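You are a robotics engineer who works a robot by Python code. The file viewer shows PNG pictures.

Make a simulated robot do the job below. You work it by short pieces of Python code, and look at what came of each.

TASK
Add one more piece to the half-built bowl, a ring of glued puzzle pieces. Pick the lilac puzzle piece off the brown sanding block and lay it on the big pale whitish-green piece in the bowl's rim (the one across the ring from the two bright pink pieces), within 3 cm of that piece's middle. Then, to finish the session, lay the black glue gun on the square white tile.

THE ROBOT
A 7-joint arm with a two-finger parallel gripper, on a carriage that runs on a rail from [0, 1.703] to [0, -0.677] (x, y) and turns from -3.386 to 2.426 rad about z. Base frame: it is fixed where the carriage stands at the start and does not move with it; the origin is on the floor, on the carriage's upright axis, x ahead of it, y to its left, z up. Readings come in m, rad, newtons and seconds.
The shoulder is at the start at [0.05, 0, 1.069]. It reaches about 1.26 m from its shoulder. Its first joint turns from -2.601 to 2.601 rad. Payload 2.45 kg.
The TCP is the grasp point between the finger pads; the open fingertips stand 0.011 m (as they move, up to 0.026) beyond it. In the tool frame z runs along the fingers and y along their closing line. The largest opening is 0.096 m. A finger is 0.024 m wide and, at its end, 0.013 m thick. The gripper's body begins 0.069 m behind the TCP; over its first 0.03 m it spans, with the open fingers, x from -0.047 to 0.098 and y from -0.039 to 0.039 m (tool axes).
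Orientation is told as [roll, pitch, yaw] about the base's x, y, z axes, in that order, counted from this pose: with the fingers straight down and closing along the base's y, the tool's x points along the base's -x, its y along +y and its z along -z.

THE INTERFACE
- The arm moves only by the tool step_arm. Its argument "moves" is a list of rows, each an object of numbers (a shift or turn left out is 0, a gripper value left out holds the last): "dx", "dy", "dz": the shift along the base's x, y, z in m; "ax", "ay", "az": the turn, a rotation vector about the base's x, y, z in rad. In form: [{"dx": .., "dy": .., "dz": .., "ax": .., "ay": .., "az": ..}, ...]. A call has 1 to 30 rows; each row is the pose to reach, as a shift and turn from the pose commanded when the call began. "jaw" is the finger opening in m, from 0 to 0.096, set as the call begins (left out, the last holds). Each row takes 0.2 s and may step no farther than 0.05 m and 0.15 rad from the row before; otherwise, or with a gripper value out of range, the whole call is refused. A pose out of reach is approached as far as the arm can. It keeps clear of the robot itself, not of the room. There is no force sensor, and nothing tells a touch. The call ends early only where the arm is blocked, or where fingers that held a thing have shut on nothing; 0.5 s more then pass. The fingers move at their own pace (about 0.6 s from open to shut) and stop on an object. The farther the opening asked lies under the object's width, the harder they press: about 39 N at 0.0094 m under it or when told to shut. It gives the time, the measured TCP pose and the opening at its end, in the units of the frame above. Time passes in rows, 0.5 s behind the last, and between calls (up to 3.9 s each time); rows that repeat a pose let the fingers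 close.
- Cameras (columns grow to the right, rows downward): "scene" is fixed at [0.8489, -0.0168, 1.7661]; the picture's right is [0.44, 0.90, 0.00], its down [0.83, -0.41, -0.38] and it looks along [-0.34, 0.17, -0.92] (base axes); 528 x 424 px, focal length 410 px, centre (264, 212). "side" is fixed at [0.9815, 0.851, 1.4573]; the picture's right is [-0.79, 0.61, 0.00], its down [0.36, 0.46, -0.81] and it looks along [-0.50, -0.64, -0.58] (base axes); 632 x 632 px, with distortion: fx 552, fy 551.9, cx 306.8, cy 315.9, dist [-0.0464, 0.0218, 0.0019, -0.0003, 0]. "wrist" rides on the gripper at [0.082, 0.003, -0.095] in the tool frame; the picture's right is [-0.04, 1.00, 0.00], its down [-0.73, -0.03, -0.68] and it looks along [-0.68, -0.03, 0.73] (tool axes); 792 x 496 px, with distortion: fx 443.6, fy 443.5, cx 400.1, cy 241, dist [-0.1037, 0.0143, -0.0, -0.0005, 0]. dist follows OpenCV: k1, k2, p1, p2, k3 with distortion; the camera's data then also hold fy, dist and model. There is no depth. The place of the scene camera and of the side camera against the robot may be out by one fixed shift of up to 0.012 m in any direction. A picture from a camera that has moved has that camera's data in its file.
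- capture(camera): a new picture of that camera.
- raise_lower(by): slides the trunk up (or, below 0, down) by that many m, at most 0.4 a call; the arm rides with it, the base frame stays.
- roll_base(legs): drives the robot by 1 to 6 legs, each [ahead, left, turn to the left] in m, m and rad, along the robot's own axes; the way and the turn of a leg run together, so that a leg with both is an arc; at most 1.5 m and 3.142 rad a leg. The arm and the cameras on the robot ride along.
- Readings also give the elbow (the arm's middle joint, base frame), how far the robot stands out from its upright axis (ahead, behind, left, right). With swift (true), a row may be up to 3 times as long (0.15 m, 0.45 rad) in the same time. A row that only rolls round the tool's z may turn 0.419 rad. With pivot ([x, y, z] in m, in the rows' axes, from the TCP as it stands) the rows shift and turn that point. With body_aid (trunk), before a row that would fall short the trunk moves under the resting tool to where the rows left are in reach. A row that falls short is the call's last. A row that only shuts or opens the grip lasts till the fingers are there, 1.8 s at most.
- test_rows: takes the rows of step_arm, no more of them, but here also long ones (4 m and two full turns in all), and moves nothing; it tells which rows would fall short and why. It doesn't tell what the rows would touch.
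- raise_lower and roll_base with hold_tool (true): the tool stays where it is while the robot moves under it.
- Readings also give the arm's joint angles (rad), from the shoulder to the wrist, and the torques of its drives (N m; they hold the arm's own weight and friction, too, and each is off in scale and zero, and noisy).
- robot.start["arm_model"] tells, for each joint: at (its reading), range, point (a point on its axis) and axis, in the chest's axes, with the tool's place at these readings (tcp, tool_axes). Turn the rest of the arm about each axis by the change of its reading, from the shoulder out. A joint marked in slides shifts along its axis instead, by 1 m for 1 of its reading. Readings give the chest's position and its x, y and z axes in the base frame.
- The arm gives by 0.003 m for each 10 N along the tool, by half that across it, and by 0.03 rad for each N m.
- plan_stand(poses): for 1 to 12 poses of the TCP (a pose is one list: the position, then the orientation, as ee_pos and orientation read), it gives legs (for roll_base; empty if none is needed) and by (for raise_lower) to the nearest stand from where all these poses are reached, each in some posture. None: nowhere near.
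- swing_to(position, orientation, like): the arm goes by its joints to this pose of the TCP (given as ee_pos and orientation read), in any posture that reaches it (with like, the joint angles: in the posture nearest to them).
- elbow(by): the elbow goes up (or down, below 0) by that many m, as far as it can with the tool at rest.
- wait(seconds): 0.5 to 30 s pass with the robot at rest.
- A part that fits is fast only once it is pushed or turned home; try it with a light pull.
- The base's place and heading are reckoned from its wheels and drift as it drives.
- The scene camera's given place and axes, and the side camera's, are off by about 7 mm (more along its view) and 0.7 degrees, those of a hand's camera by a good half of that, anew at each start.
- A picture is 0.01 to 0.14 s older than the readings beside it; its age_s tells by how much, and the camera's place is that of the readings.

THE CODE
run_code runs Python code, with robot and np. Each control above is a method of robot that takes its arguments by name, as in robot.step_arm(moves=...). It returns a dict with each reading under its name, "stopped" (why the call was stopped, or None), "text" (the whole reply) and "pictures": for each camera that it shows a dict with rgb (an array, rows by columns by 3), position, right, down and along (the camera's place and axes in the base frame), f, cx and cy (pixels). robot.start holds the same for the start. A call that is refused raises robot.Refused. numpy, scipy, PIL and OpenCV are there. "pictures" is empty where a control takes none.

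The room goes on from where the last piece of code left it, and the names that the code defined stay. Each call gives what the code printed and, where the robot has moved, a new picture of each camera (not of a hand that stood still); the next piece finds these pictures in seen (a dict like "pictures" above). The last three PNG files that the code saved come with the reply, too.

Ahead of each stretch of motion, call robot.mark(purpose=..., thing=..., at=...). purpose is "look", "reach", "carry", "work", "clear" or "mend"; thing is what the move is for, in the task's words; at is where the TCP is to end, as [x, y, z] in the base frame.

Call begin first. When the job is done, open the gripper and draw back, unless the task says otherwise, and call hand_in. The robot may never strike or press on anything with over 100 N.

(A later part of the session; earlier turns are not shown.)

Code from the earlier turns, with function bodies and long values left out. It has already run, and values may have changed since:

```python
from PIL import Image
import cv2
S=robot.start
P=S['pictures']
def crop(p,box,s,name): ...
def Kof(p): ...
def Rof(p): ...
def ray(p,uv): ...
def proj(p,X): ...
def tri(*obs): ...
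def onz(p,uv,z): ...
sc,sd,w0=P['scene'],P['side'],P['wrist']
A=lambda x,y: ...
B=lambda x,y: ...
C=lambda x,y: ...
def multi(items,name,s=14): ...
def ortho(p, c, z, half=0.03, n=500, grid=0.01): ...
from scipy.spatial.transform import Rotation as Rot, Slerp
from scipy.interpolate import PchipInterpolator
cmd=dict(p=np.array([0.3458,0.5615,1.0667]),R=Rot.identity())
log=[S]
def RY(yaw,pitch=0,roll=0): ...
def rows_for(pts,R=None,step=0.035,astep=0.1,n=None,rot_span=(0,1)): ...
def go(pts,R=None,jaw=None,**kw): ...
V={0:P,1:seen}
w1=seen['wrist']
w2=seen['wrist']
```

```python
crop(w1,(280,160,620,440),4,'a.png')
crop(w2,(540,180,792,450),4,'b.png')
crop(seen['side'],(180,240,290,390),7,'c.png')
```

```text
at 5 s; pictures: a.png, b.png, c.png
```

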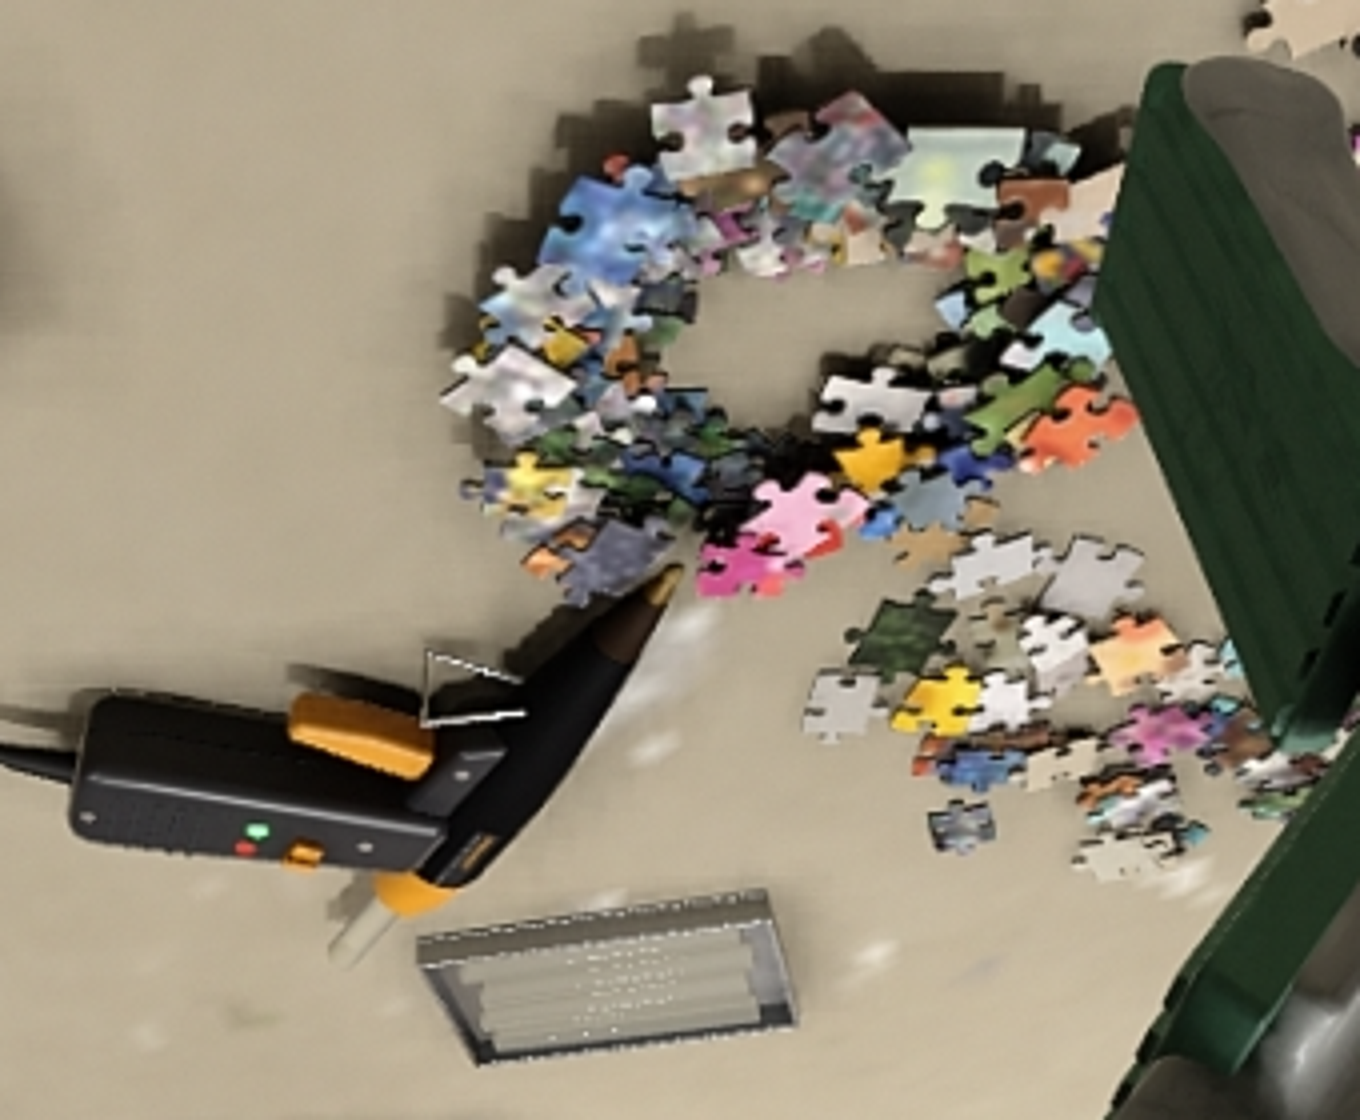

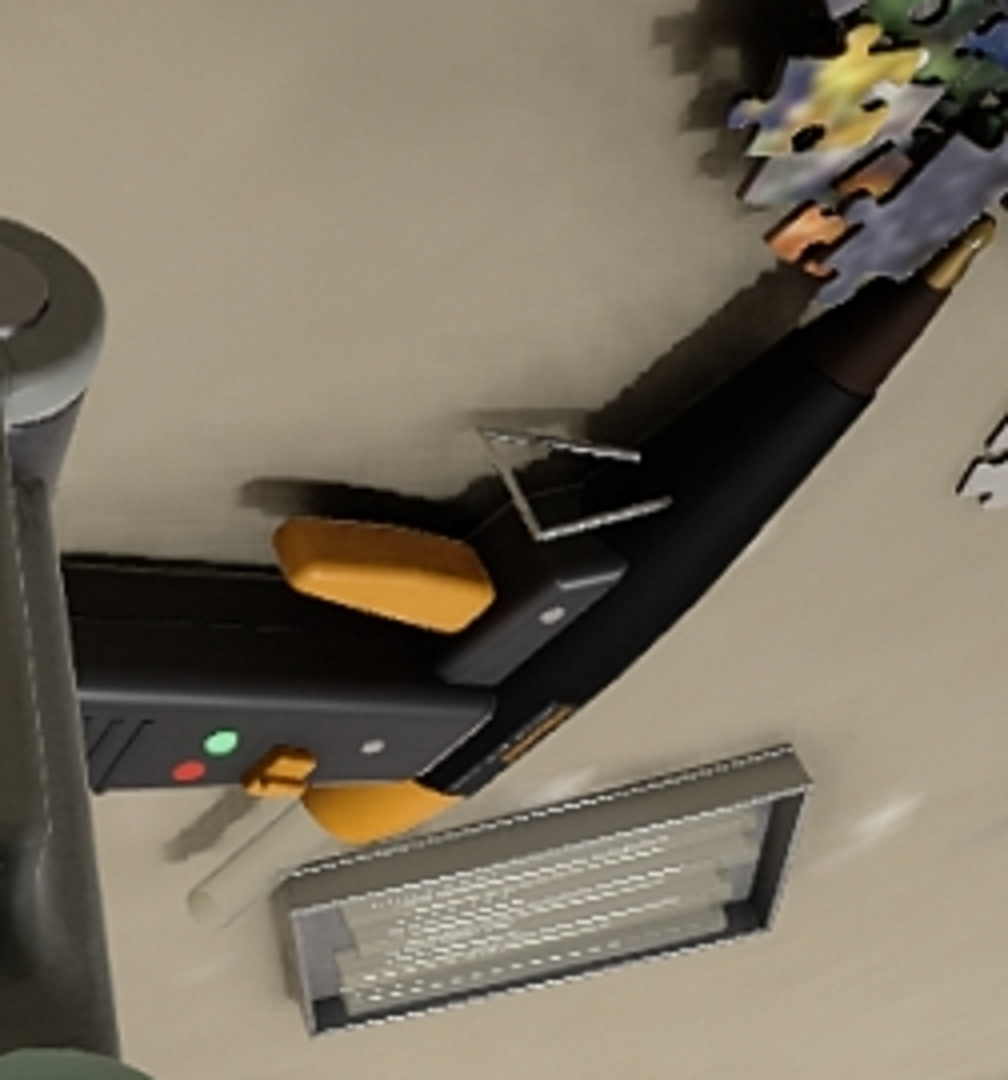

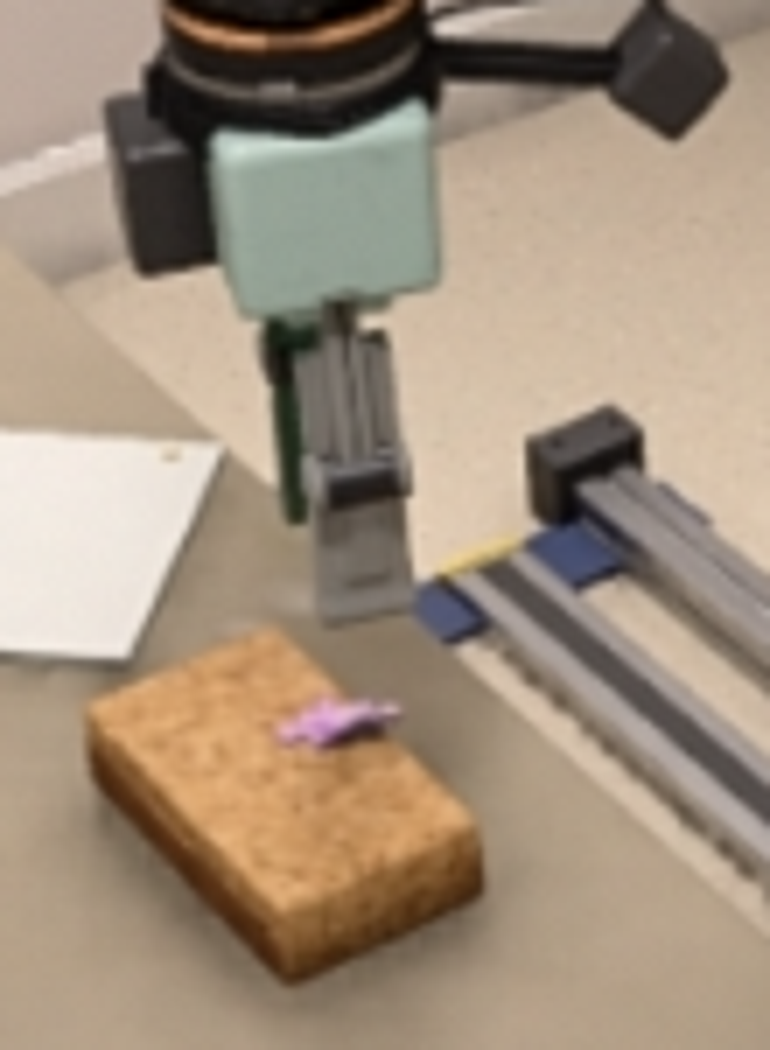

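```python
from scipy.optimize import least_squares
views={'sc':sc,'sd':sd,'w0':w0,'w1':w1,'w2':w2}
def mk(v,x0,y0,s): return lambda x,y:(v,(x0+x/s-.5,y0+y/s-.5))
A=mk('sc',160,200,4);B=mk('sd',40,280,4);C=mk('w0',0,190,4)
D=mk('w2',270,20,4);E=mk('w2',40,105,4);F=mk('w1',0,170,5);G=mk('w1',280,160,4);H=mk('w2',540,180,4);I_=mk('sd',180,240,7)
Az=mk('sc',248,239,16);Bz=mk('sd',212-32,327,16);Cz=mk('w0',29-64,236,16)
OB=dict(t1=[A(135,267),B(688,94),E(56,76),F(25,106)],t2=[A(297,322),B(633,216),E(867,324),F(613,341)],t3=[A(236,491),B(429,202),E(753,789),F(543,650)],t4=[A(67,433),B(497,82),E(119,620),F(33,467)],
 d1=[A(135,292),B(657,100),E(116,187),F(63,182)],d2=[A(92,425),B(504,95),E(194,610),F(96,465)],d3=[A(225,466),B(455,187),E(700,738),F(497,607)],d4=[E(722,686),F(514,571),A(237,443),B(459,173)],d5=[E(622,729),F(436,592),A(203,465),B(482,193)],
 kn1=[D(502,291),F(910,212),Cz(1232,135),Az(245,170),Bz(895,230)],kn2=[D(428,436),F(878,284),Cz(1165,265)],kn3=[D(520,530),Cz(1325,395),Az(270,350),Bz(660,285)],
 pc1=[D(596,488),Cz(1425,365)],
 led=[A(702,529),B(333,555),G(258,831),H(221,742)],red=[A(700,548),B(306,555),G(246,849),H(188,771)],
 s1=[G(365,847),H(372,746),B(324,614),A(758,532)],s2=[G(461,775),H(552,616),A(789,467)],s3=[G(88,817),A(618,538)],
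 wi1=[G(424,724),H(540,538)],wi2=[G(428,653),H(480,430)],tip=[G(678,566),H(990,222)],
 g1=[G(1026,129),C(1125,283),B(1055,693)],g2=[G(907,128),C(1042,273),B(1029,653)],g3=[G(932,217),C(1076,328),B(978,692)],gy=[G(936,177),C(1068,303)],
 pink=[A(860,275),B(738,730),C(1035,510),G(803,513)],orange=[A(936,203),B(875,822),C(1212,475),G(1078,427)],amber=[A(876,245),B(792,755),C(1078,478),G(871,460)],
 yel=[A(998,415),C(1195,648),G(942,703)],dg=[A(957,377),B(580,912),C(1160,597),G(903,635)],lone=[A(1078,533),C(1245,741),G(961,827)],grey=[A(957,433),B(487,917),C(1125,641),G(842,705)],
 tr1=[G(417,965),H(291,915),A(836,737)],tr2=[G(770,917),H(812,785),A(1015,624),B(37,772)],tr3=[G(797,1027),H(772,928),C(1153,880),A(1103,764)],tr4=[G(477,1065),H(313,1035),A(922,882)],
 bb1=[D(85,376),F(703,177),C(74,168)],bb2=[D(917,56),F(1233,66),C(364,155)])
# tool-fixed pad corners seen in w2: (sx,sy,which z)
PAD=[((1,-1,0),D(287,553)),((-1,-1,0),D(322,785)),((1,1,0),D(757,535)),((-1,1,0),D(743,768)),((1,-1,1),D(205,925)),((-1,-1,1),D(252,1160)),((1,1,1),D(850,900)),((-1,1,1),D(828,1143))]
R0=np.diag([-1,1,-1.])
def toolR(r): return Rot.from_euler('xyz',r['orientation']).as_matrix()@R0
def adj(p,d):
    R=Rof(p); q=dict(p); q['position']=p['position']+R.T@d[:3]; R2=Rot.from_rotvec(d[3:6]).as_matrix()@R
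    q['right'],q['down'],q['along']=R2; return q
def BA(verbose=True):
    names=list(OB); wv=[v for v in views if v[0]=='w']
    X0=np.array([tri(*[(views[v],uv) for v,uv in OB[n]])[0] for n in names])
    n0=18+6*len(wv)
    def cams(x):
        c={'sc':adj(sc,x[:6]),'sd':adj(sd,x[6:12])}
        for i,v in enumerate(wv): c[v]=adj(views[v],x[12:18]+x[18+6*i:24+6*i])
        return c
    byv={v:[(i,uv) for i,n in enumerate(names) for vv,uv in OB[n] if vv==v] for v in views}
    def res(x):
        c=cams(x);X=x[n0+3:].reshape(-1,3);o=[]
        for v,l in byv.items():
            if l: o.append(((proj(c[v],X[[i for i,_ in l]])-np.array([u for _,u in l]))/0.45).ravel())
        hx,zt,zb=x[n0:n0+3]; r=log[2]; cw=adj(w2,x[12:18])
        for (sx,sy,k),(v,uv) in PAD:
            o.append((proj(cw,np.array(r['ee_pos'])+toolR(r)@[sx*hx,sy*r['width']/2,(zt,zb)[k]])[0]-uv)/1.2)
        o.append([(hx-.0115)/.001,(zt-.0245)/.0015])
        o.append(x[:18]/np.r_[[.009]*3,[.009]*3,[.009]*3,[.009]*3,[.003]*3,[.005]*3])
        o.append(x[18:n0]/np.tile(np.r_[[.0005]*3,[.0015]*3],len(wv)))
        z=X[[names.index(k) for k in('t1','t2','t3','t4')],2];o.append((z-z.mean())/.0003)
        z=X[[names.index(k) for k in('kn1','kn2','kn3','pc1')],2];o.append((z-z.mean())/.0003)
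        return np.concatenate(o)
    x0=np.r_[np.zeros(n0),.0115,.024,-.015,X0.ravel()]
    s=least_squares(res,x0,loss='soft_l1',x_scale=.001)
    cov=np.sqrt(np.diag(np.linalg.inv(s.jac.T@s.jac)))
    X=dict(zip(names,s.x[n0+3:].reshape(-1,3)))
    print('rms',np.sqrt(np.mean(s.fun**2)),'\n',s.x[:18].reshape(3,6).round(4),cov[12:18].round(4),'pad',s.x[n0:n0+3].round(4),cov[n0:n0+3].round(4))
    if verbose:
        c=cams(s.x)
        for i,n in enumerate(names): print(n,X[n].round(4),cov[n0+3+3*i:n0+6+3*i].round(4),[round(float(np.linalg.norm(proj(c[v],X[n])[0]-uv)),1) for v,uv in OB[n]])
    return s.x,cams(s.x),X
xs,cam,X=BA()
```

```text
rms 7.878755304984952 
 [[ 0.0028  0.0115 -0.0051 -0.0005 -0.0033  0.    ]
 [-0.0012  0.0153  0.0023  0.0007 -0.0013  0.0016]
 [-0.0012 -0.0027  0.0019 -0.0009 -0.0018 -0.0046]] [0.0004 0.0013 0.0024 0.0031 0.002  0.0027] pad [ 0.0111  0.0236 -0.0165] [0.0003 0.0018 0.0018]
t1 [ 0.5441 -0.0588  0.7618] [0.0015 0.0015 0.0027] [0.1, 0.4, 0.2, 0.7]
t2 [0.6203 0.0192 0.7618] [0.0016 0.0012 0.0027] [0.5, 0.2, 0.1, 0.1]
t3 [ 0.6979 -0.0575  0.7619] [0.0018 0.0015 0.0027] [0.2, 0.7, 0.3, 0.2]
t4 [ 0.6215 -0.1353  0.7619] [0.0017 0.0017 0.0027] [0.2, 0.1, 0.2, 0.5]
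d1 [ 0.5599 -0.0646  0.762 ] [0.0015 0.0016 0.0028] [0.3, 0.3, 0.1, 0.1]
d2 [ 0.6245 -0.1194  0.7625] [0.0017 0.0018 0.0028] [0.2, 0.3, 0.0, 0.1]
d3 [ 0.6822 -0.0569  0.7631] [0.0017 0.0015 0.0027] [0.1, 0.2, 0.1, 0.1]
d4 [ 0.6729 -0.0452  0.7629] [0.0018 0.0016 0.0028] [0.1, 0.1, 0.2, 7.5]
d5 [ 0.6751 -0.0683  0.7629] [0.0018 0.0016 0.0028] [0.3, 0.1, 0.2, 7.7]
kn1 [0.5884 0.1154 0.7876] [0.0015 0.0009 0.0026] [0.1, 0.2, 0.0, 0.3, 0.2]
kn2 [0.601  0.1016 0.7877] [0.0015 0.0009 0.0026] [0.1, 0.1, 0.4]
kn3 [0.6158 0.1065 0.7877] [0.0015 0.0009 0.0026] [0.1, 0.2, 0.5, 0.3]
pc1 [0.6139 0.1165 0.7876] [0.0016 0.0009 0.0026] [0.1, 0.5]
led [0.8405 0.1766 0.788 ] [0.0019 0.0012 0.0027] [0.1, 0.4, 0.2, 0.1]
red [0.8493 0.1699 0.7877] [0.002  0.0012 0.0027] [0.2, 0.4, 0.4, 0.3]
s1 [0.856  0.2048 0.7877] [0.002  0.0012 0.0027] [0.3, 0.1, 0.4, 0.0]
s2 [0.832  0.2394 0.7833] [0.002  0.0011 0.0027] [0.1, 0.1, 0.7]
s3 [0.8233 0.1304 0.7881] [0.002  0.0013 0.0028] [0.0, 0.1]
wi1 [0.804  0.2353 0.7842] [0.0021 0.0011 0.0027] [0.1, 0.1]
wi2 [0.8056 0.2356 0.7584] [0.0021 0.0011 0.0028] [0.3, 0.2]
tip [0.7674 0.3114 0.7722] [0.002  0.0011 0.0027] [0.5, 0.2]
g1 [0.643  0.4016 0.7727] [0.0018 0.0009 0.0027] [0.3, 0.5, 0.2]
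g2 [0.6382 0.3773 0.7719] [0.0019 0.0009 0.0027] [0.1, 0.3, 0.7]
g3 [0.6647 0.3813 0.7704] [0.0018 0.0009 0.0027] [0.2, 0.4, 0.2]
gy [0.6512 0.3823 0.7733] [0.002  0.0009 0.0028] [0.2, 0.5]
pink [0.7506 0.3448 0.7748] [0.0019 0.001  0.0027] [0.6, 0.4, 0.6, 0.4]
orange [0.7328 0.4121 0.776 ] [0.0019 0.001  0.0027] [0.5, 0.2, 0.2, 0.2]
amber [0.7388 0.3633 0.771 ] [0.0019 0.001  0.0027] [0.3, 0.3, 0.4, 0.1]
yel [0.861  0.3779 0.7609] [0.0023 0.0012 0.0029] [0.3, 0.2, 0.3]
dg [0.8311 0.3688 0.7569] [0.0021 0.0011 0.0028] [0.2, 1.0, 0.3, 0.2]
lone [0.9404 0.3826 0.7565] [0.0024 0.0013 0.003 ] [0.1, 0.3, 0.2]
grey [0.8596 0.3493 0.7578] [0.0021 0.0012 0.0028] [0.3, 0.3, 0.3, 0.1]
tr1 [0.9712 0.1917 0.7672] [0.0023 0.0014 0.0029] [0.4, 0.2, 0.0]
tr2 [0.9655 0.3155 0.7675] [0.0024 0.0014 0.003 ] [0.6, 0.1, 0.3, 62.5]
tr3 [1.049  0.3187 0.7672] [0.0025 0.0015 0.0031] [0.8, 0.3, 0.5, 0.2]
tr4 [1.0543 0.1952 0.7671] [0.0024 0.0016 0.0031] [0.2, 0.1, 0.1]
bb1 [0.5915 0.0579 0.7577] [0.0016 0.0012 0.0027] [0.1, 0.0, 0.3]
bb2 [0.5918 0.1644 0.7574] [0.0015 0.0009 0.0026] [0.2, 0.3, 0.5]
at 5 s; pictures: none, as the robot has not moved
```

```python
OB['tr2'].pop(); OB['tr1'].append(B(37,772)); OB['d4'][3],OB['d5'][3]=OB['d5'][3],OB['d4'][3]
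xs,cam,X=BA(False)
for k in('kn1','kn2','kn3','pc1','bb1','t1','gy'):print(k,X[k].round(4))
def tp(r,v): return np.array(r['ee_pos'])+np.array(v)@toolR(r).T
def over(p,box,s,pts,name=None,col=(255,0,0)):
    im=np.array(Image.fromarray(p['rgb']).crop(box).resize(((box[2]-box[0])*s,(box[3]-box[1])*s),Image.BICUBIC))
    if len(pts):
        for u in proj(p,pts): cv2.circle(im,(int((u[0]+.5-box[0])*s),int((u[1]+.5-box[1])*s)),3,col,1)
    if name: Image.fromarray(im).save(name)
    return im
pts=[tp(log[1],(sx*.0111,sy*.048,z)) for sx in(-1,1) for sy in(-1,1) for z in(.011,-.029)]
over(cam['w1'],(85,170,275,375),5,pts,'a.png');over(cam['w1'],(540,160,730,365),5,pts,'b.png')
Image.fromarray(ortho(cam['w2'],(.602,.11),X['kn2'][2],.03,900)).save('c.png')
```

```text
rms 0.5981571636507851 
 [[ 0.0029  0.0112 -0.0046 -0.0001 -0.0032 -0.    ]
 [ 0.0007  0.0133  0.0017  0.0032 -0.     -0.0017]
 [-0.0012 -0.0026  0.002  -0.0018 -0.0017 -0.0042]] [0.0004 0.0013 0.0024 0.0032 0.002  0.0028] pad [ 0.0111  0.0236 -0.0165] [0.0003 0.0018 0.0018]
kn1 [0.5884 0.1154 0.7875]
kn2 [0.601  0.1016 0.7876]
kn3 [0.6157 0.1065 0.7875]
pc1 [0.6139 0.1165 0.7875]
bb1 [0.5914 0.0578 0.7576]
t1 [ 0.544  -0.0588  0.7617]
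gy [0.6511 0.3822 0.773 ]
at 5 s; pictures: a.png, b.png, c.png
```

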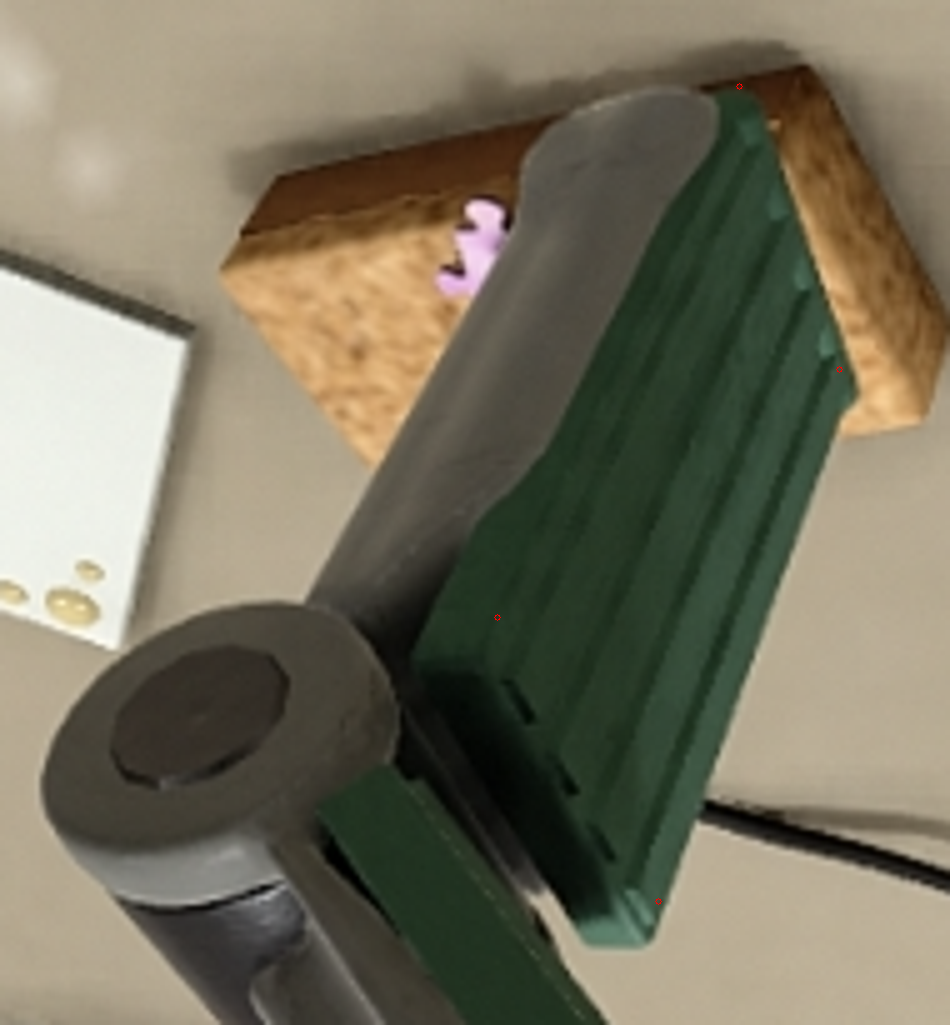

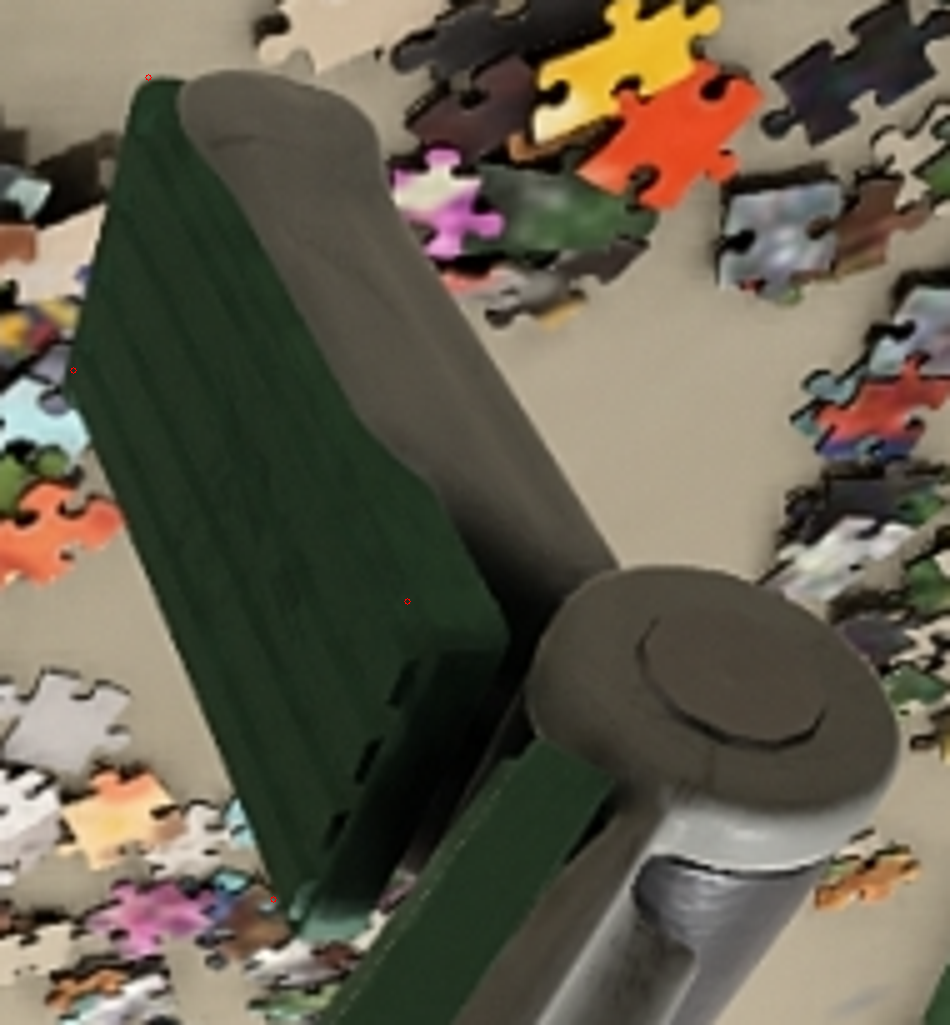

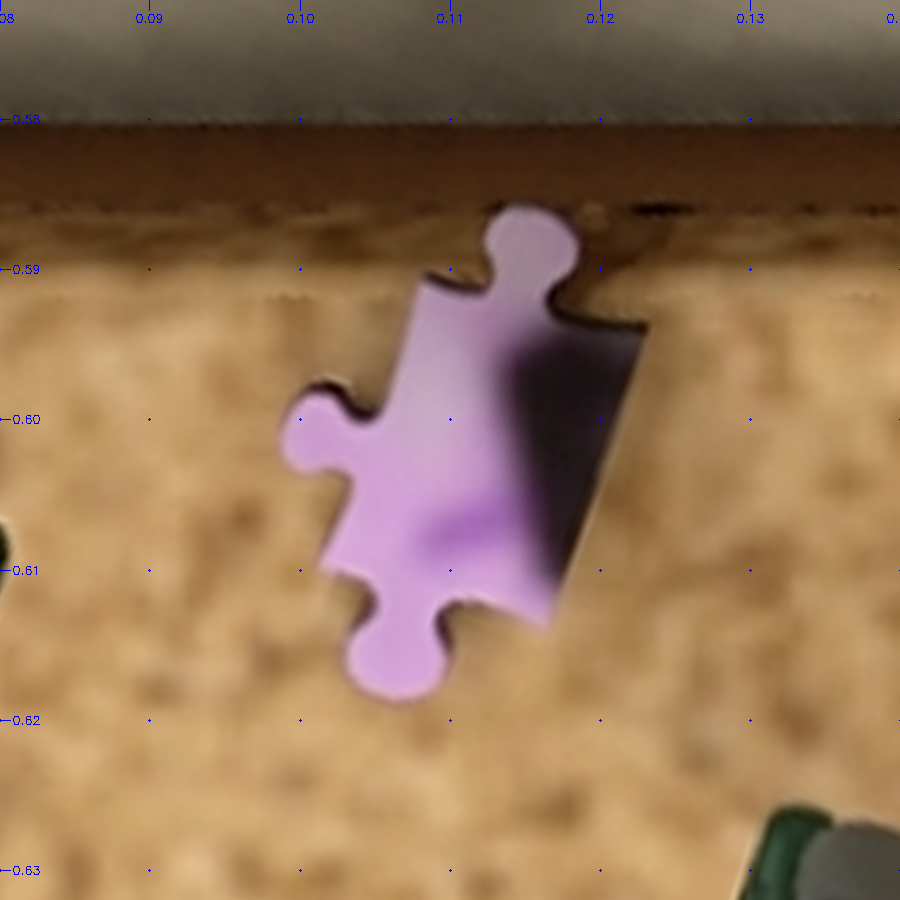

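```python
robot.mark(purpose='reach',thing='lilac puzzle piece',at=[0.6025,0.1092,0.810])
r=go([(0.602,0.1095,0.84),(0.6028,0.109,0.820)],RY(-18.4),jaw=0.031,n=4)
w3=r['pictures']['wrist'] if r['pictures'] else robot.capture(camera='wrist')['pictures']['wrist']
c3=adj(w3,xs[12:18])
over(c3,(310,120,490,260),7,[X[k] for k in('kn1','kn2','kn3','pc1')],'a.png')
```

```text
3 cmd [0.6028 0.109  0.82  ]
t: 6.5
ee_pos: [0.6031, 0.1092, 0.8183]
orientation: [0.003, 0.001, -0.324]
width: 0.0311
joint angles: [-0.194, 1.511, 0.061, 0.044, 0.003, -1.51, 0.518]
joint torques: [2.14, 20.29, -3.99, -0.51, -0.2, -0.08, 0.1]
elbow: [0.5042, 0.0902, 1.0408]
joints allow a turn about the tool's z of: [2.443, -3.491]
trunk travel left (down, up): [-0.574, 0.136]
robot x, y, heading: [-0.0022, 0.0018, -0.001]
stands out: [0.652, 0.267, 1.913, 0.887]
chest position: [0.0003, 0.0001, 1.0706]
chest axes: [[1.0, 0.0, 0.0], [0.0, 1.0, 0.0], [0.0, 0.0, 1.0]]
at 7 s; pictures: scene, wrist, side, a.png
```

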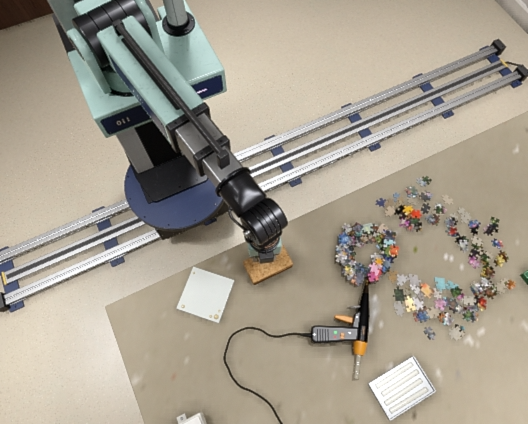

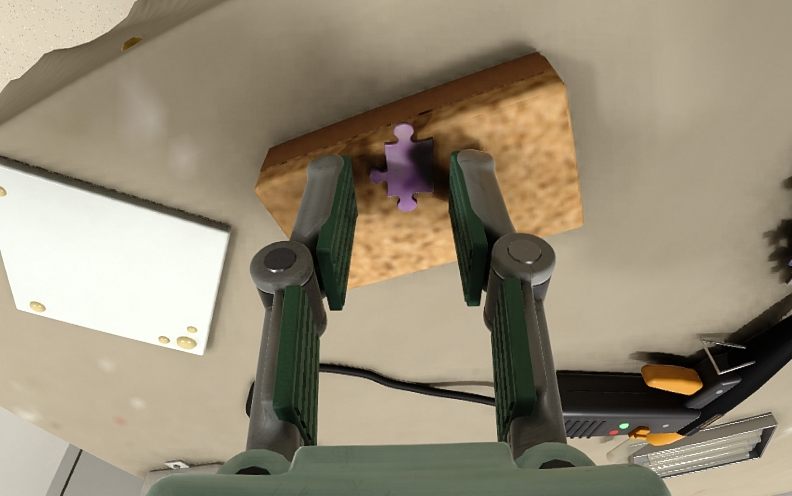

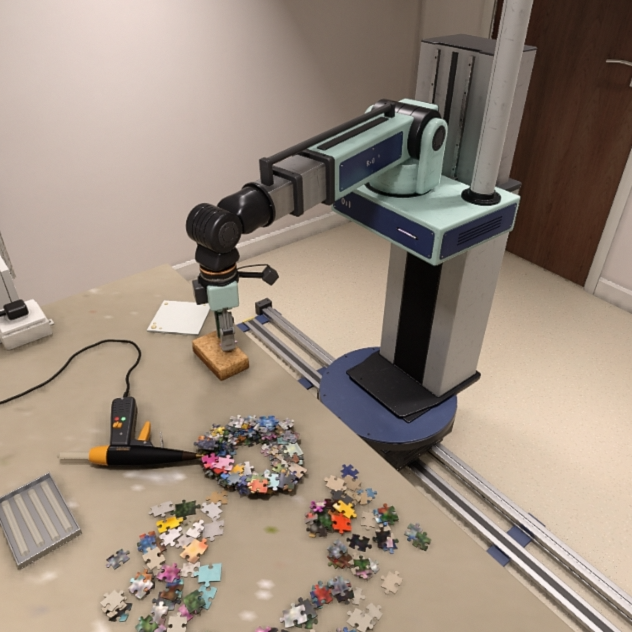

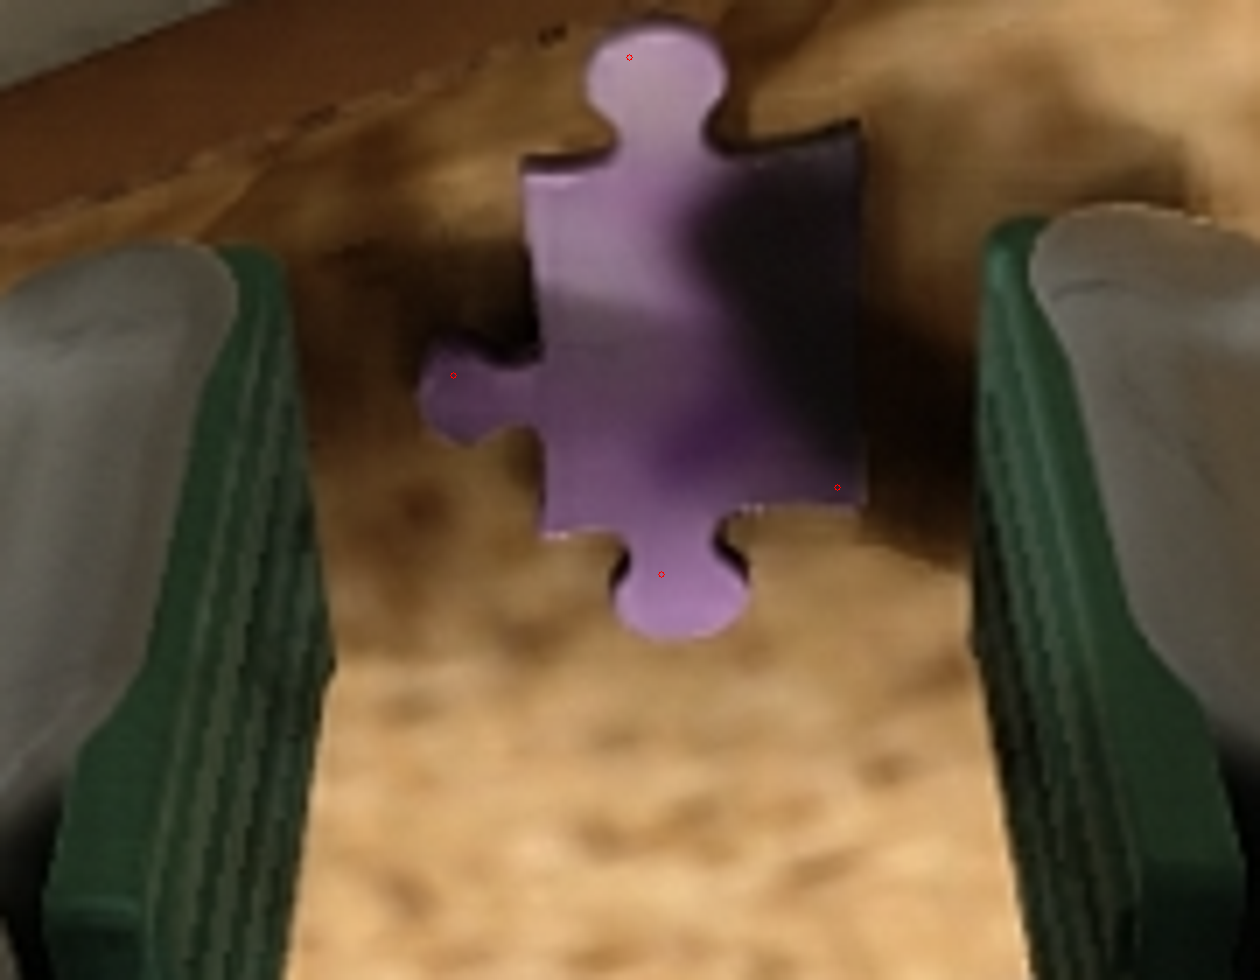

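```python
V[3]=seen; print({a:b for a,b in w3.items() if a!='rgb'});print({a:b for a,b in seen['wrist'].items() if a!='rgb'})
w3=seen['wrist']
crop(w3,(0,150,250,370),4,'a.png');crop(w3,(540,320,792,490),5,'b.png');crop(w3,(240,40,600,300),4,'c.png')
```

```text
{'position': array([0.5272, 0.1394, 0.9141]), 'right': array([0.3566, 0.9342, 0.0034]), 'down': array([ 0.6848, -0.2639,  0.6792]), 'along': array([ 0.6355, -0.2398, -0.7339]), 'f': 443.6, 'cx': 400.1, 'cy': 241.0, 'fy': 443.5, 'dist': array([-0.1037,  0.0143, -0.    , -0.0005,  0.    ]), 'model': 'radial', 'age_s': 0.032}
{'position': array([0.5272, 0.1394, 0.9141]), 'right': array([0.3566, 0.9342, 0.0034]), 'down': array([ 0.6848, -0.2639,  0.6792]), 'along': array([ 0.6355, -0.2398, -0.7339]), 'f': 443.6, 'cx': 400.1, 'cy': 241.0, 'fy': 443.5, 'dist': array([-0.1037,  0.0143, -0.    , -0.0005,  0.    ]), 'model': 'radial', 'age_s': 0.032}
at 7 s; pictures: a.png, b.png, c.png
```

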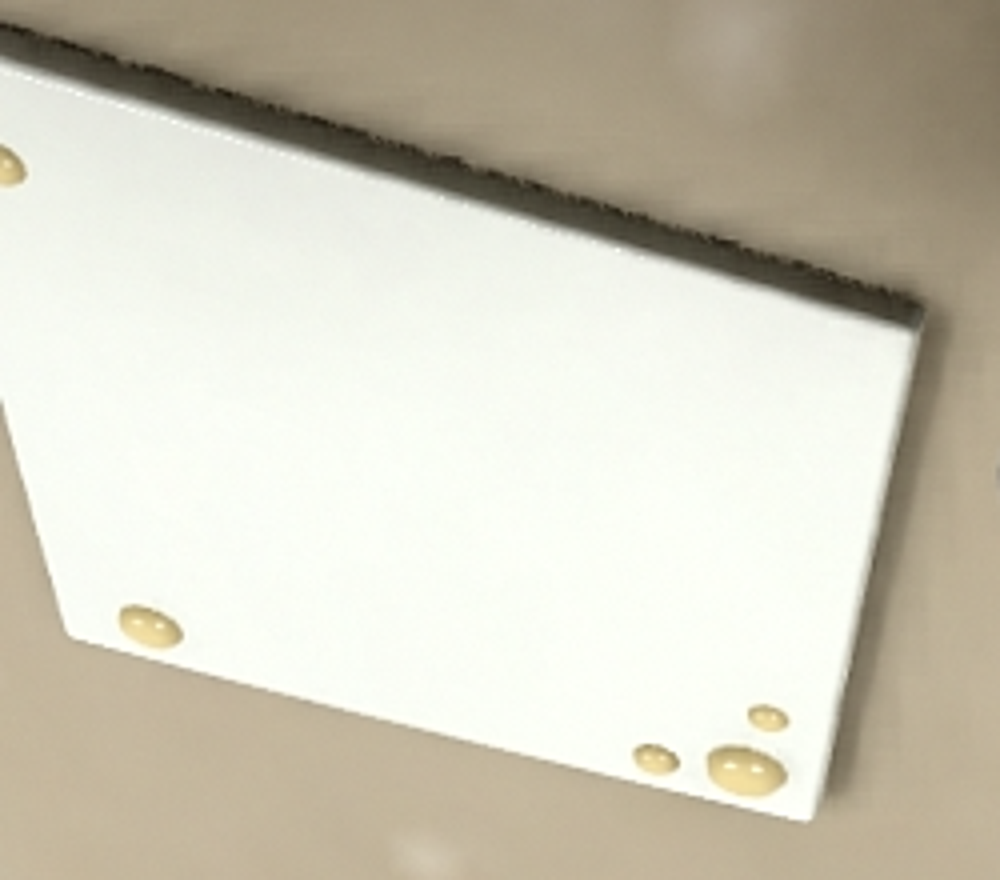

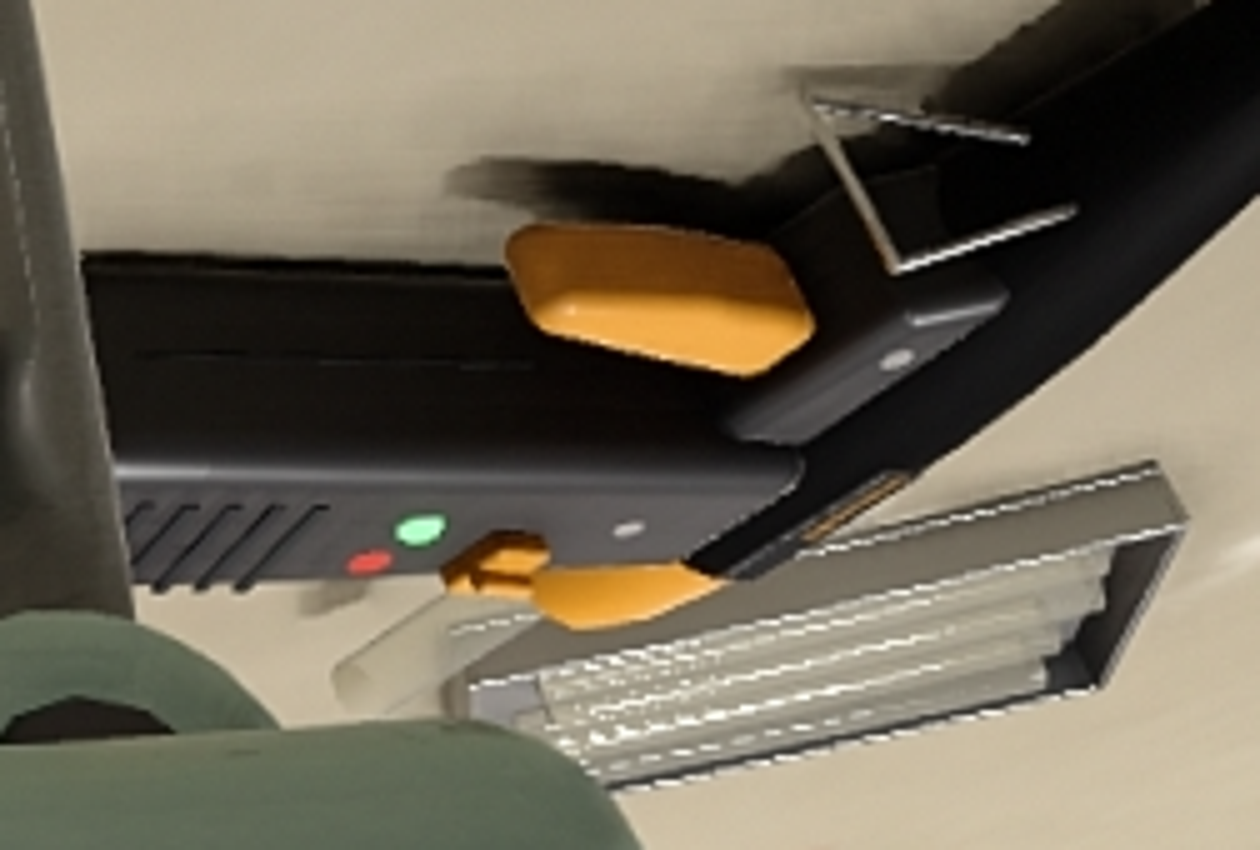

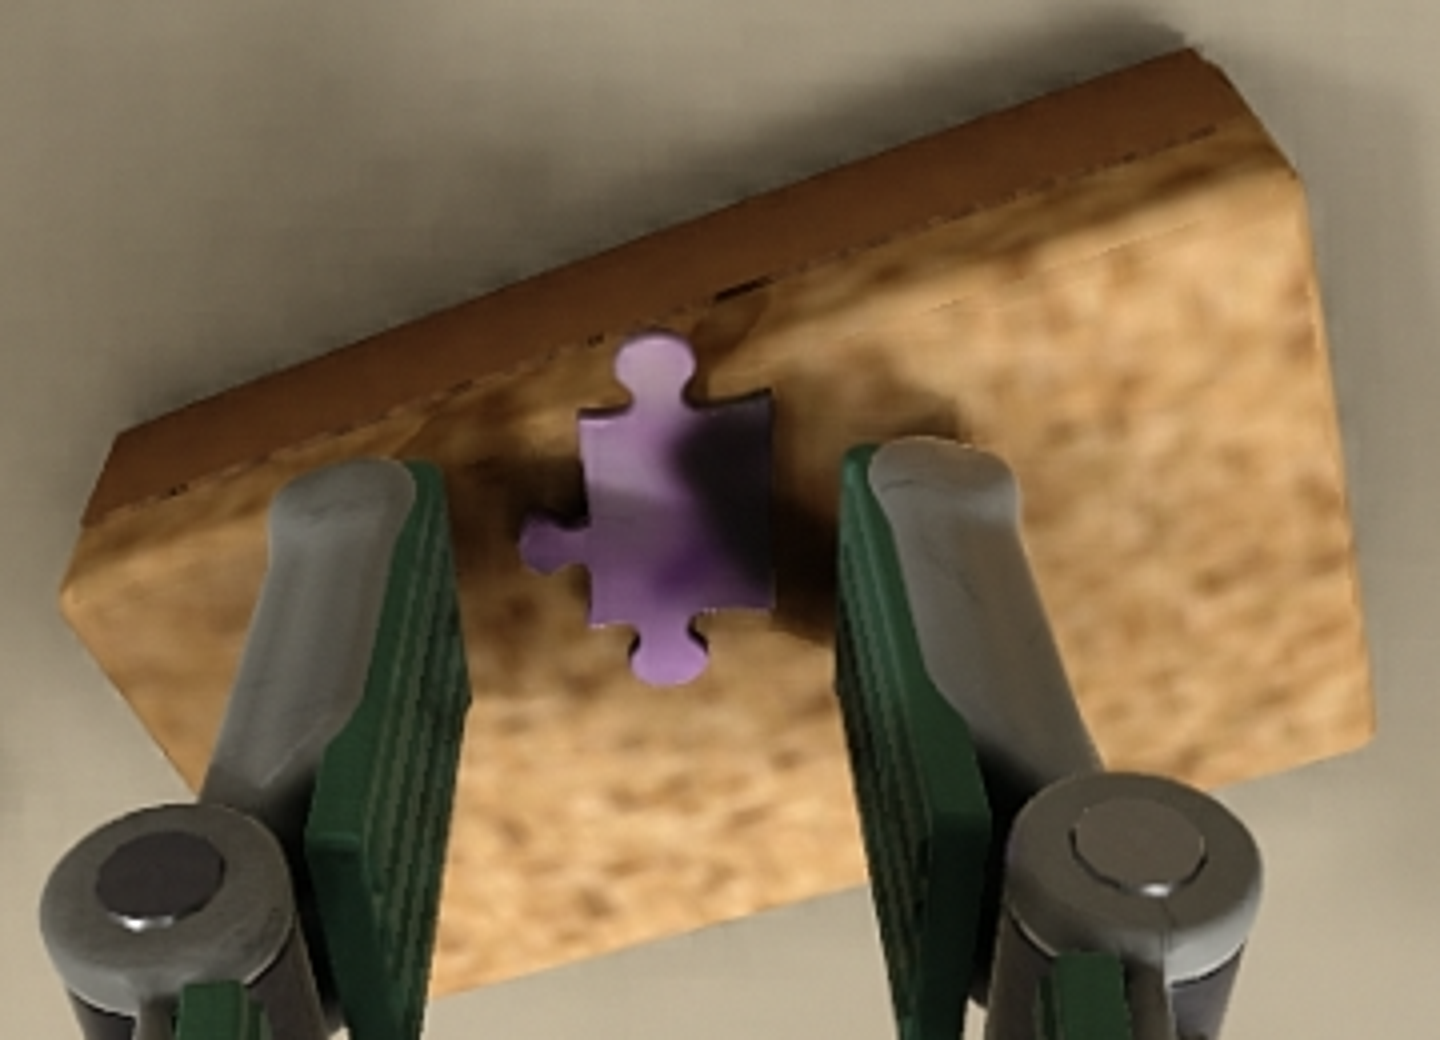

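```python
views['w3']=w3
J=mk('w3',310,120,7);K=mk('w3',0,150,4);L=mk('w3',540,320,5);M=mk('w3',240,40,4)
for k,o in dict(kn1=J(656,77),kn2=J(466,398),kn3=J(681,598),pc1=J(862,504),t2=K(917,333),t3=K(811,823),t4=K(68,635),d2=K(151,627),d3=K(747,771),d4=K(768,718),d5=K(656,759),
  led=L(421,530),red=L(368,563),s1=L(628,528),s2=L(897,359),wi1=L(897,270),tr2=L(1186,521),tr3=L(1102,688),bb1=M(118,436),bb2=M(1191,45)).items(): OB[k].append(o)
OB['pc2']=[J(543,538),D(456,502)];OB['pc3']=[J(524,174),D(446,335)]
xs,cam,X=BA(False); print(xs[18:42].reshape(-1,6).round(4))
def intool(v,r,Xw):
    c=cam[v]; Y=Rof(c)@(Xw-c['position']); c0=adj(views[v],xs[12:18]); W=c0['position']+Rof(c0).T@Y
    return toolR(r).T@(W-np.array(r['ee_pos']))
for k in('kn1','kn2','kn3','pc1','pc2','pc3','bb1','t1','gy'):print(k,X[k].round(4),intool('w3',log[3],X[k]).round(4))
```

```text
rms 0.5988645714335236 
 [[ 0.003   0.0104 -0.0042  0.0009 -0.0038  0.0006]
 [ 0.0011  0.013   0.0015  0.0037  0.0006 -0.0016]
 [-0.0013 -0.0027  0.002  -0.001  -0.0026 -0.0039]] [0.0004 0.0013 0.0024 0.0029 0.002  0.0027] pad [ 0.0111  0.0235 -0.0165] [0.0003 0.0018 0.0018]
[[ 0.0001 -0.     -0.0002  0.0013  0.0003 -0.0006]
 [-0.0001  0.0001  0.001  -0.0003 -0.0008  0.0003]
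 [ 0.0006  0.0002 -0.0002  0.0004  0.0003  0.0006]
 [-0.0005 -0.0003 -0.0001 -0.0011 -0.0001 -0.0003]]
kn1 [0.5889 0.1159 0.7879] [0.0151 0.0022 0.0303]
kn2 [0.6015 0.1017 0.7879] [-0.0014 -0.0072  0.0302]
kn3 [0.6163 0.1069 0.7879] [-0.0138  0.0024  0.0301]
pc1 [0.6143 0.117  0.7878] [-0.0086  0.0114  0.0303]
pc2 [0.6094 0.1022 0.7895] [-0.0087 -0.0042  0.0285]
pc3 [0.5915 0.1085 0.7873] [ 0.0102 -0.004   0.0308]
bb1 [0.592  0.0584 0.758 ] [-0.0062 -0.0514  0.0598]
t1 [ 0.5448 -0.058   0.7623] [ 0.0015 -0.1768  0.0552]
gy [0.6515 0.3825 0.7732] [0.0407 0.2748 0.0459]
at 7 s; pictures: none, as the robot has not moved
```

```python
r=go([cmd['p']+[0.0002,0.0007,-0.0078]],n=2)
r=robot.step_arm(moves=[{}],jaw=0.0165); log.append(r); print(r['text'])
w=robot.capture(camera='wrist')['pictures']['wrist']; crop(w,(310,120,490,260),7,'a.png')
```

```text
4 cmd [0.603  0.1097 0.8122]
t: 7.2
ee_pos: [0.6028, 0.1093, 0.8163]
orientation: [0.001, -0.001, -0.324]
width: 0.0315
joint angles: [-0.194, 1.504, 0.061, 0.044, 0.002, -1.503, 0.518]
joint torques: [1.41, 13.31, -3.25, 0.19, -0.13, -0.17, 0.14]
elbow: [0.5039, 0.0901, 1.0403]
joints allow a turn about the tool's z of: [2.443, -3.491]
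trunk travel left (down, up): [-0.574, 0.136]
robot x, y, heading: [-0.0022, 0.0018, -0.001]
stands out: [0.652, 0.267, 1.913, 0.887]
chest position: [-0.0015, -0.0002, 1.0701]
chest axes: [[1.0, 0.0, 0.0006], [0.0, 1.0, 0.0001], [-0.0006, -0.0001, 1.0]]
t: 7.9
ee_pos: [0.6036, 0.1095, 0.8168]
orientation: [0.001, -0.003, -0.324]
width: 0.0176
joint angles: [-0.195, 1.506, 0.061, 0.044, 0.0, -1.504, 0.52]
joint torques: [2.18, 11.21, -2.89, 0.3, -0.11, -0.11, 0.08]
elbow: [0.5028, 0.0925, 1.0384]
joints allow a turn about the tool's z of: [2.443, -3.491]
trunk travel left (down, up): [-0.574, 0.136]
robot x, y, heading: [-0.0022, 0.0018, -0.001]
stands out: [0.652, 0.267, 1.913, 0.887]
chest position: [-0.0017, -0.0003, 1.0699]
chest axes: [[1.0, 0.0, 0.0009], [0.0, 1.0, 0.0002], [-0.0009, -0.0002, 1.0]]
at 8 s; pictures: scene, wrist, side, a.png
```

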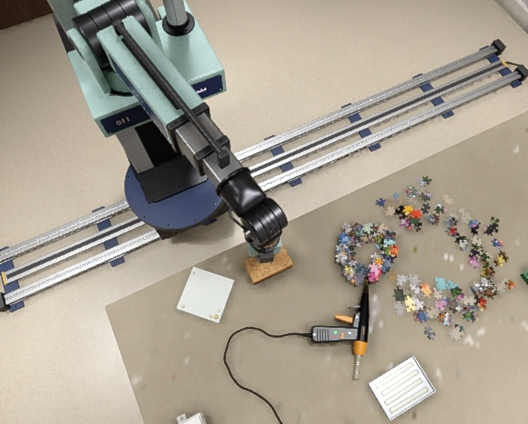

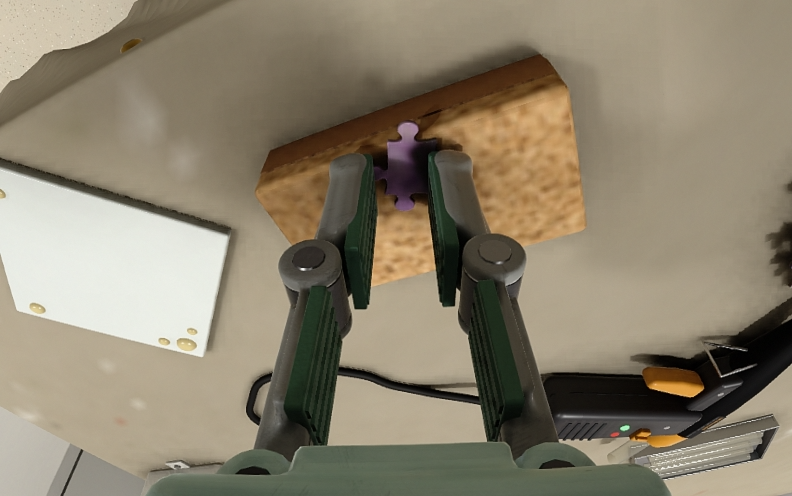

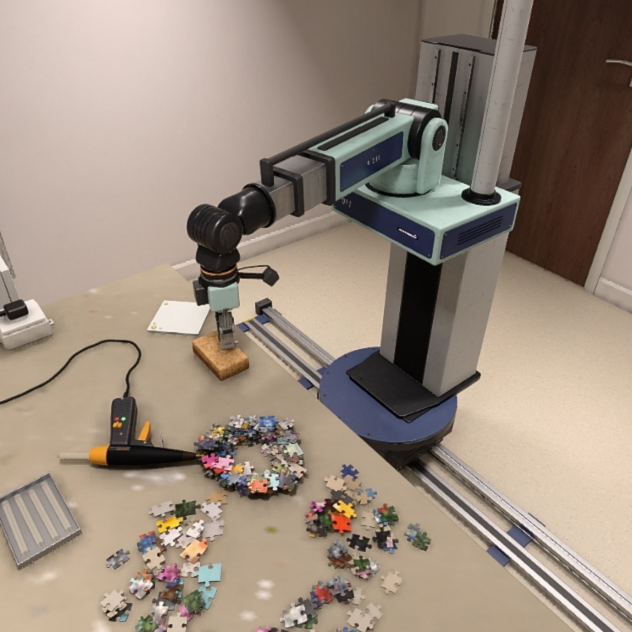

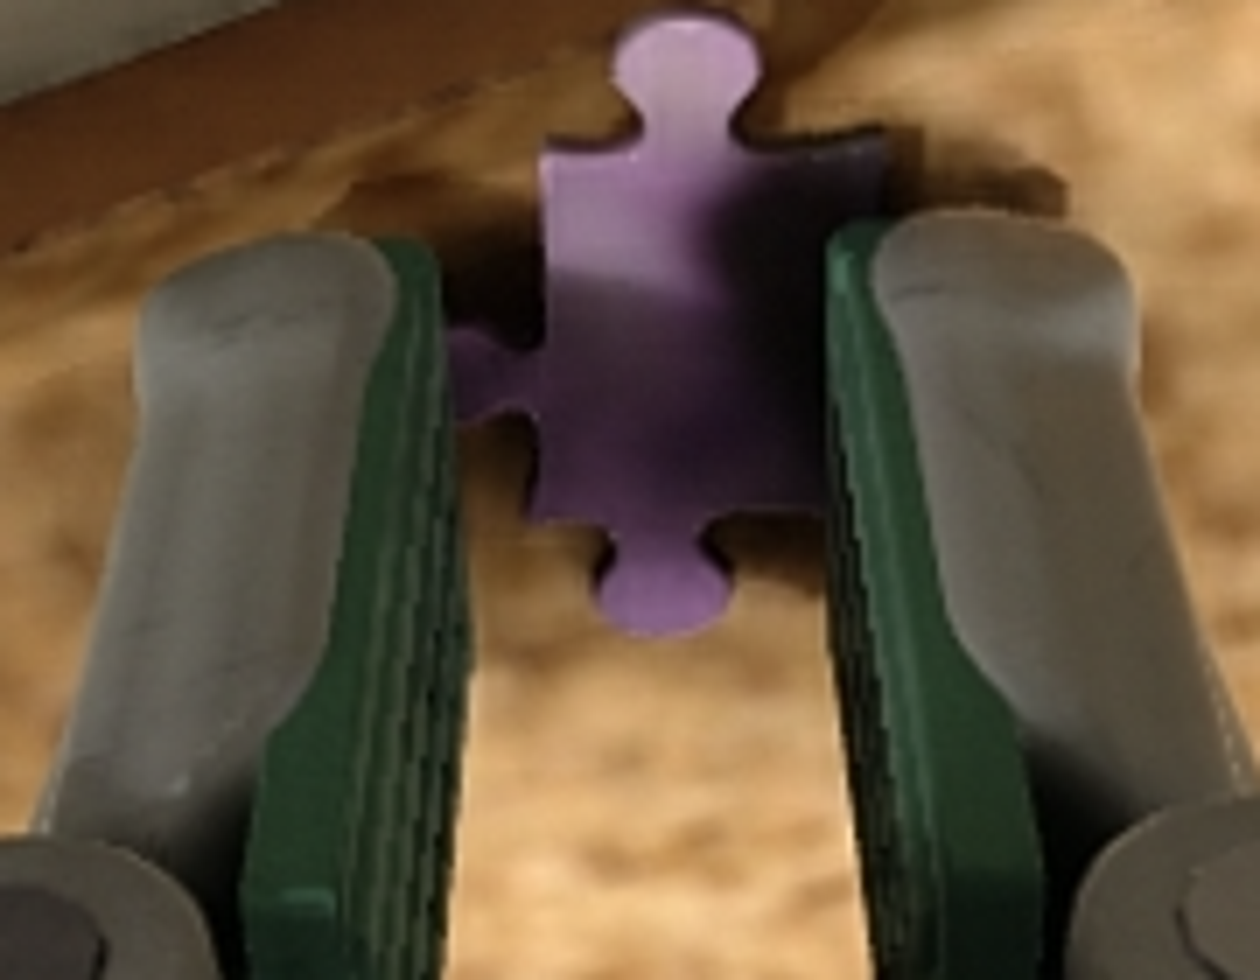

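```python
V[5]=seen
multi([(V[3]['side'],(200,305,260,380)),(seen['side'],(200,305,260,380))],'a.png',12)
multi([(V[3]['scene'],(240,230,300,290)),(seen['scene'],(240,230,300,290))],'b.png',12)
im=over(seen['wrist'],(320,110,490,250),7,[]); Image.fromarray((255*(im/255.)**.5).astype(np.uint8)).save('c.png')
```

```text
at 8 s; pictures: a.png, b.png, c.png
```

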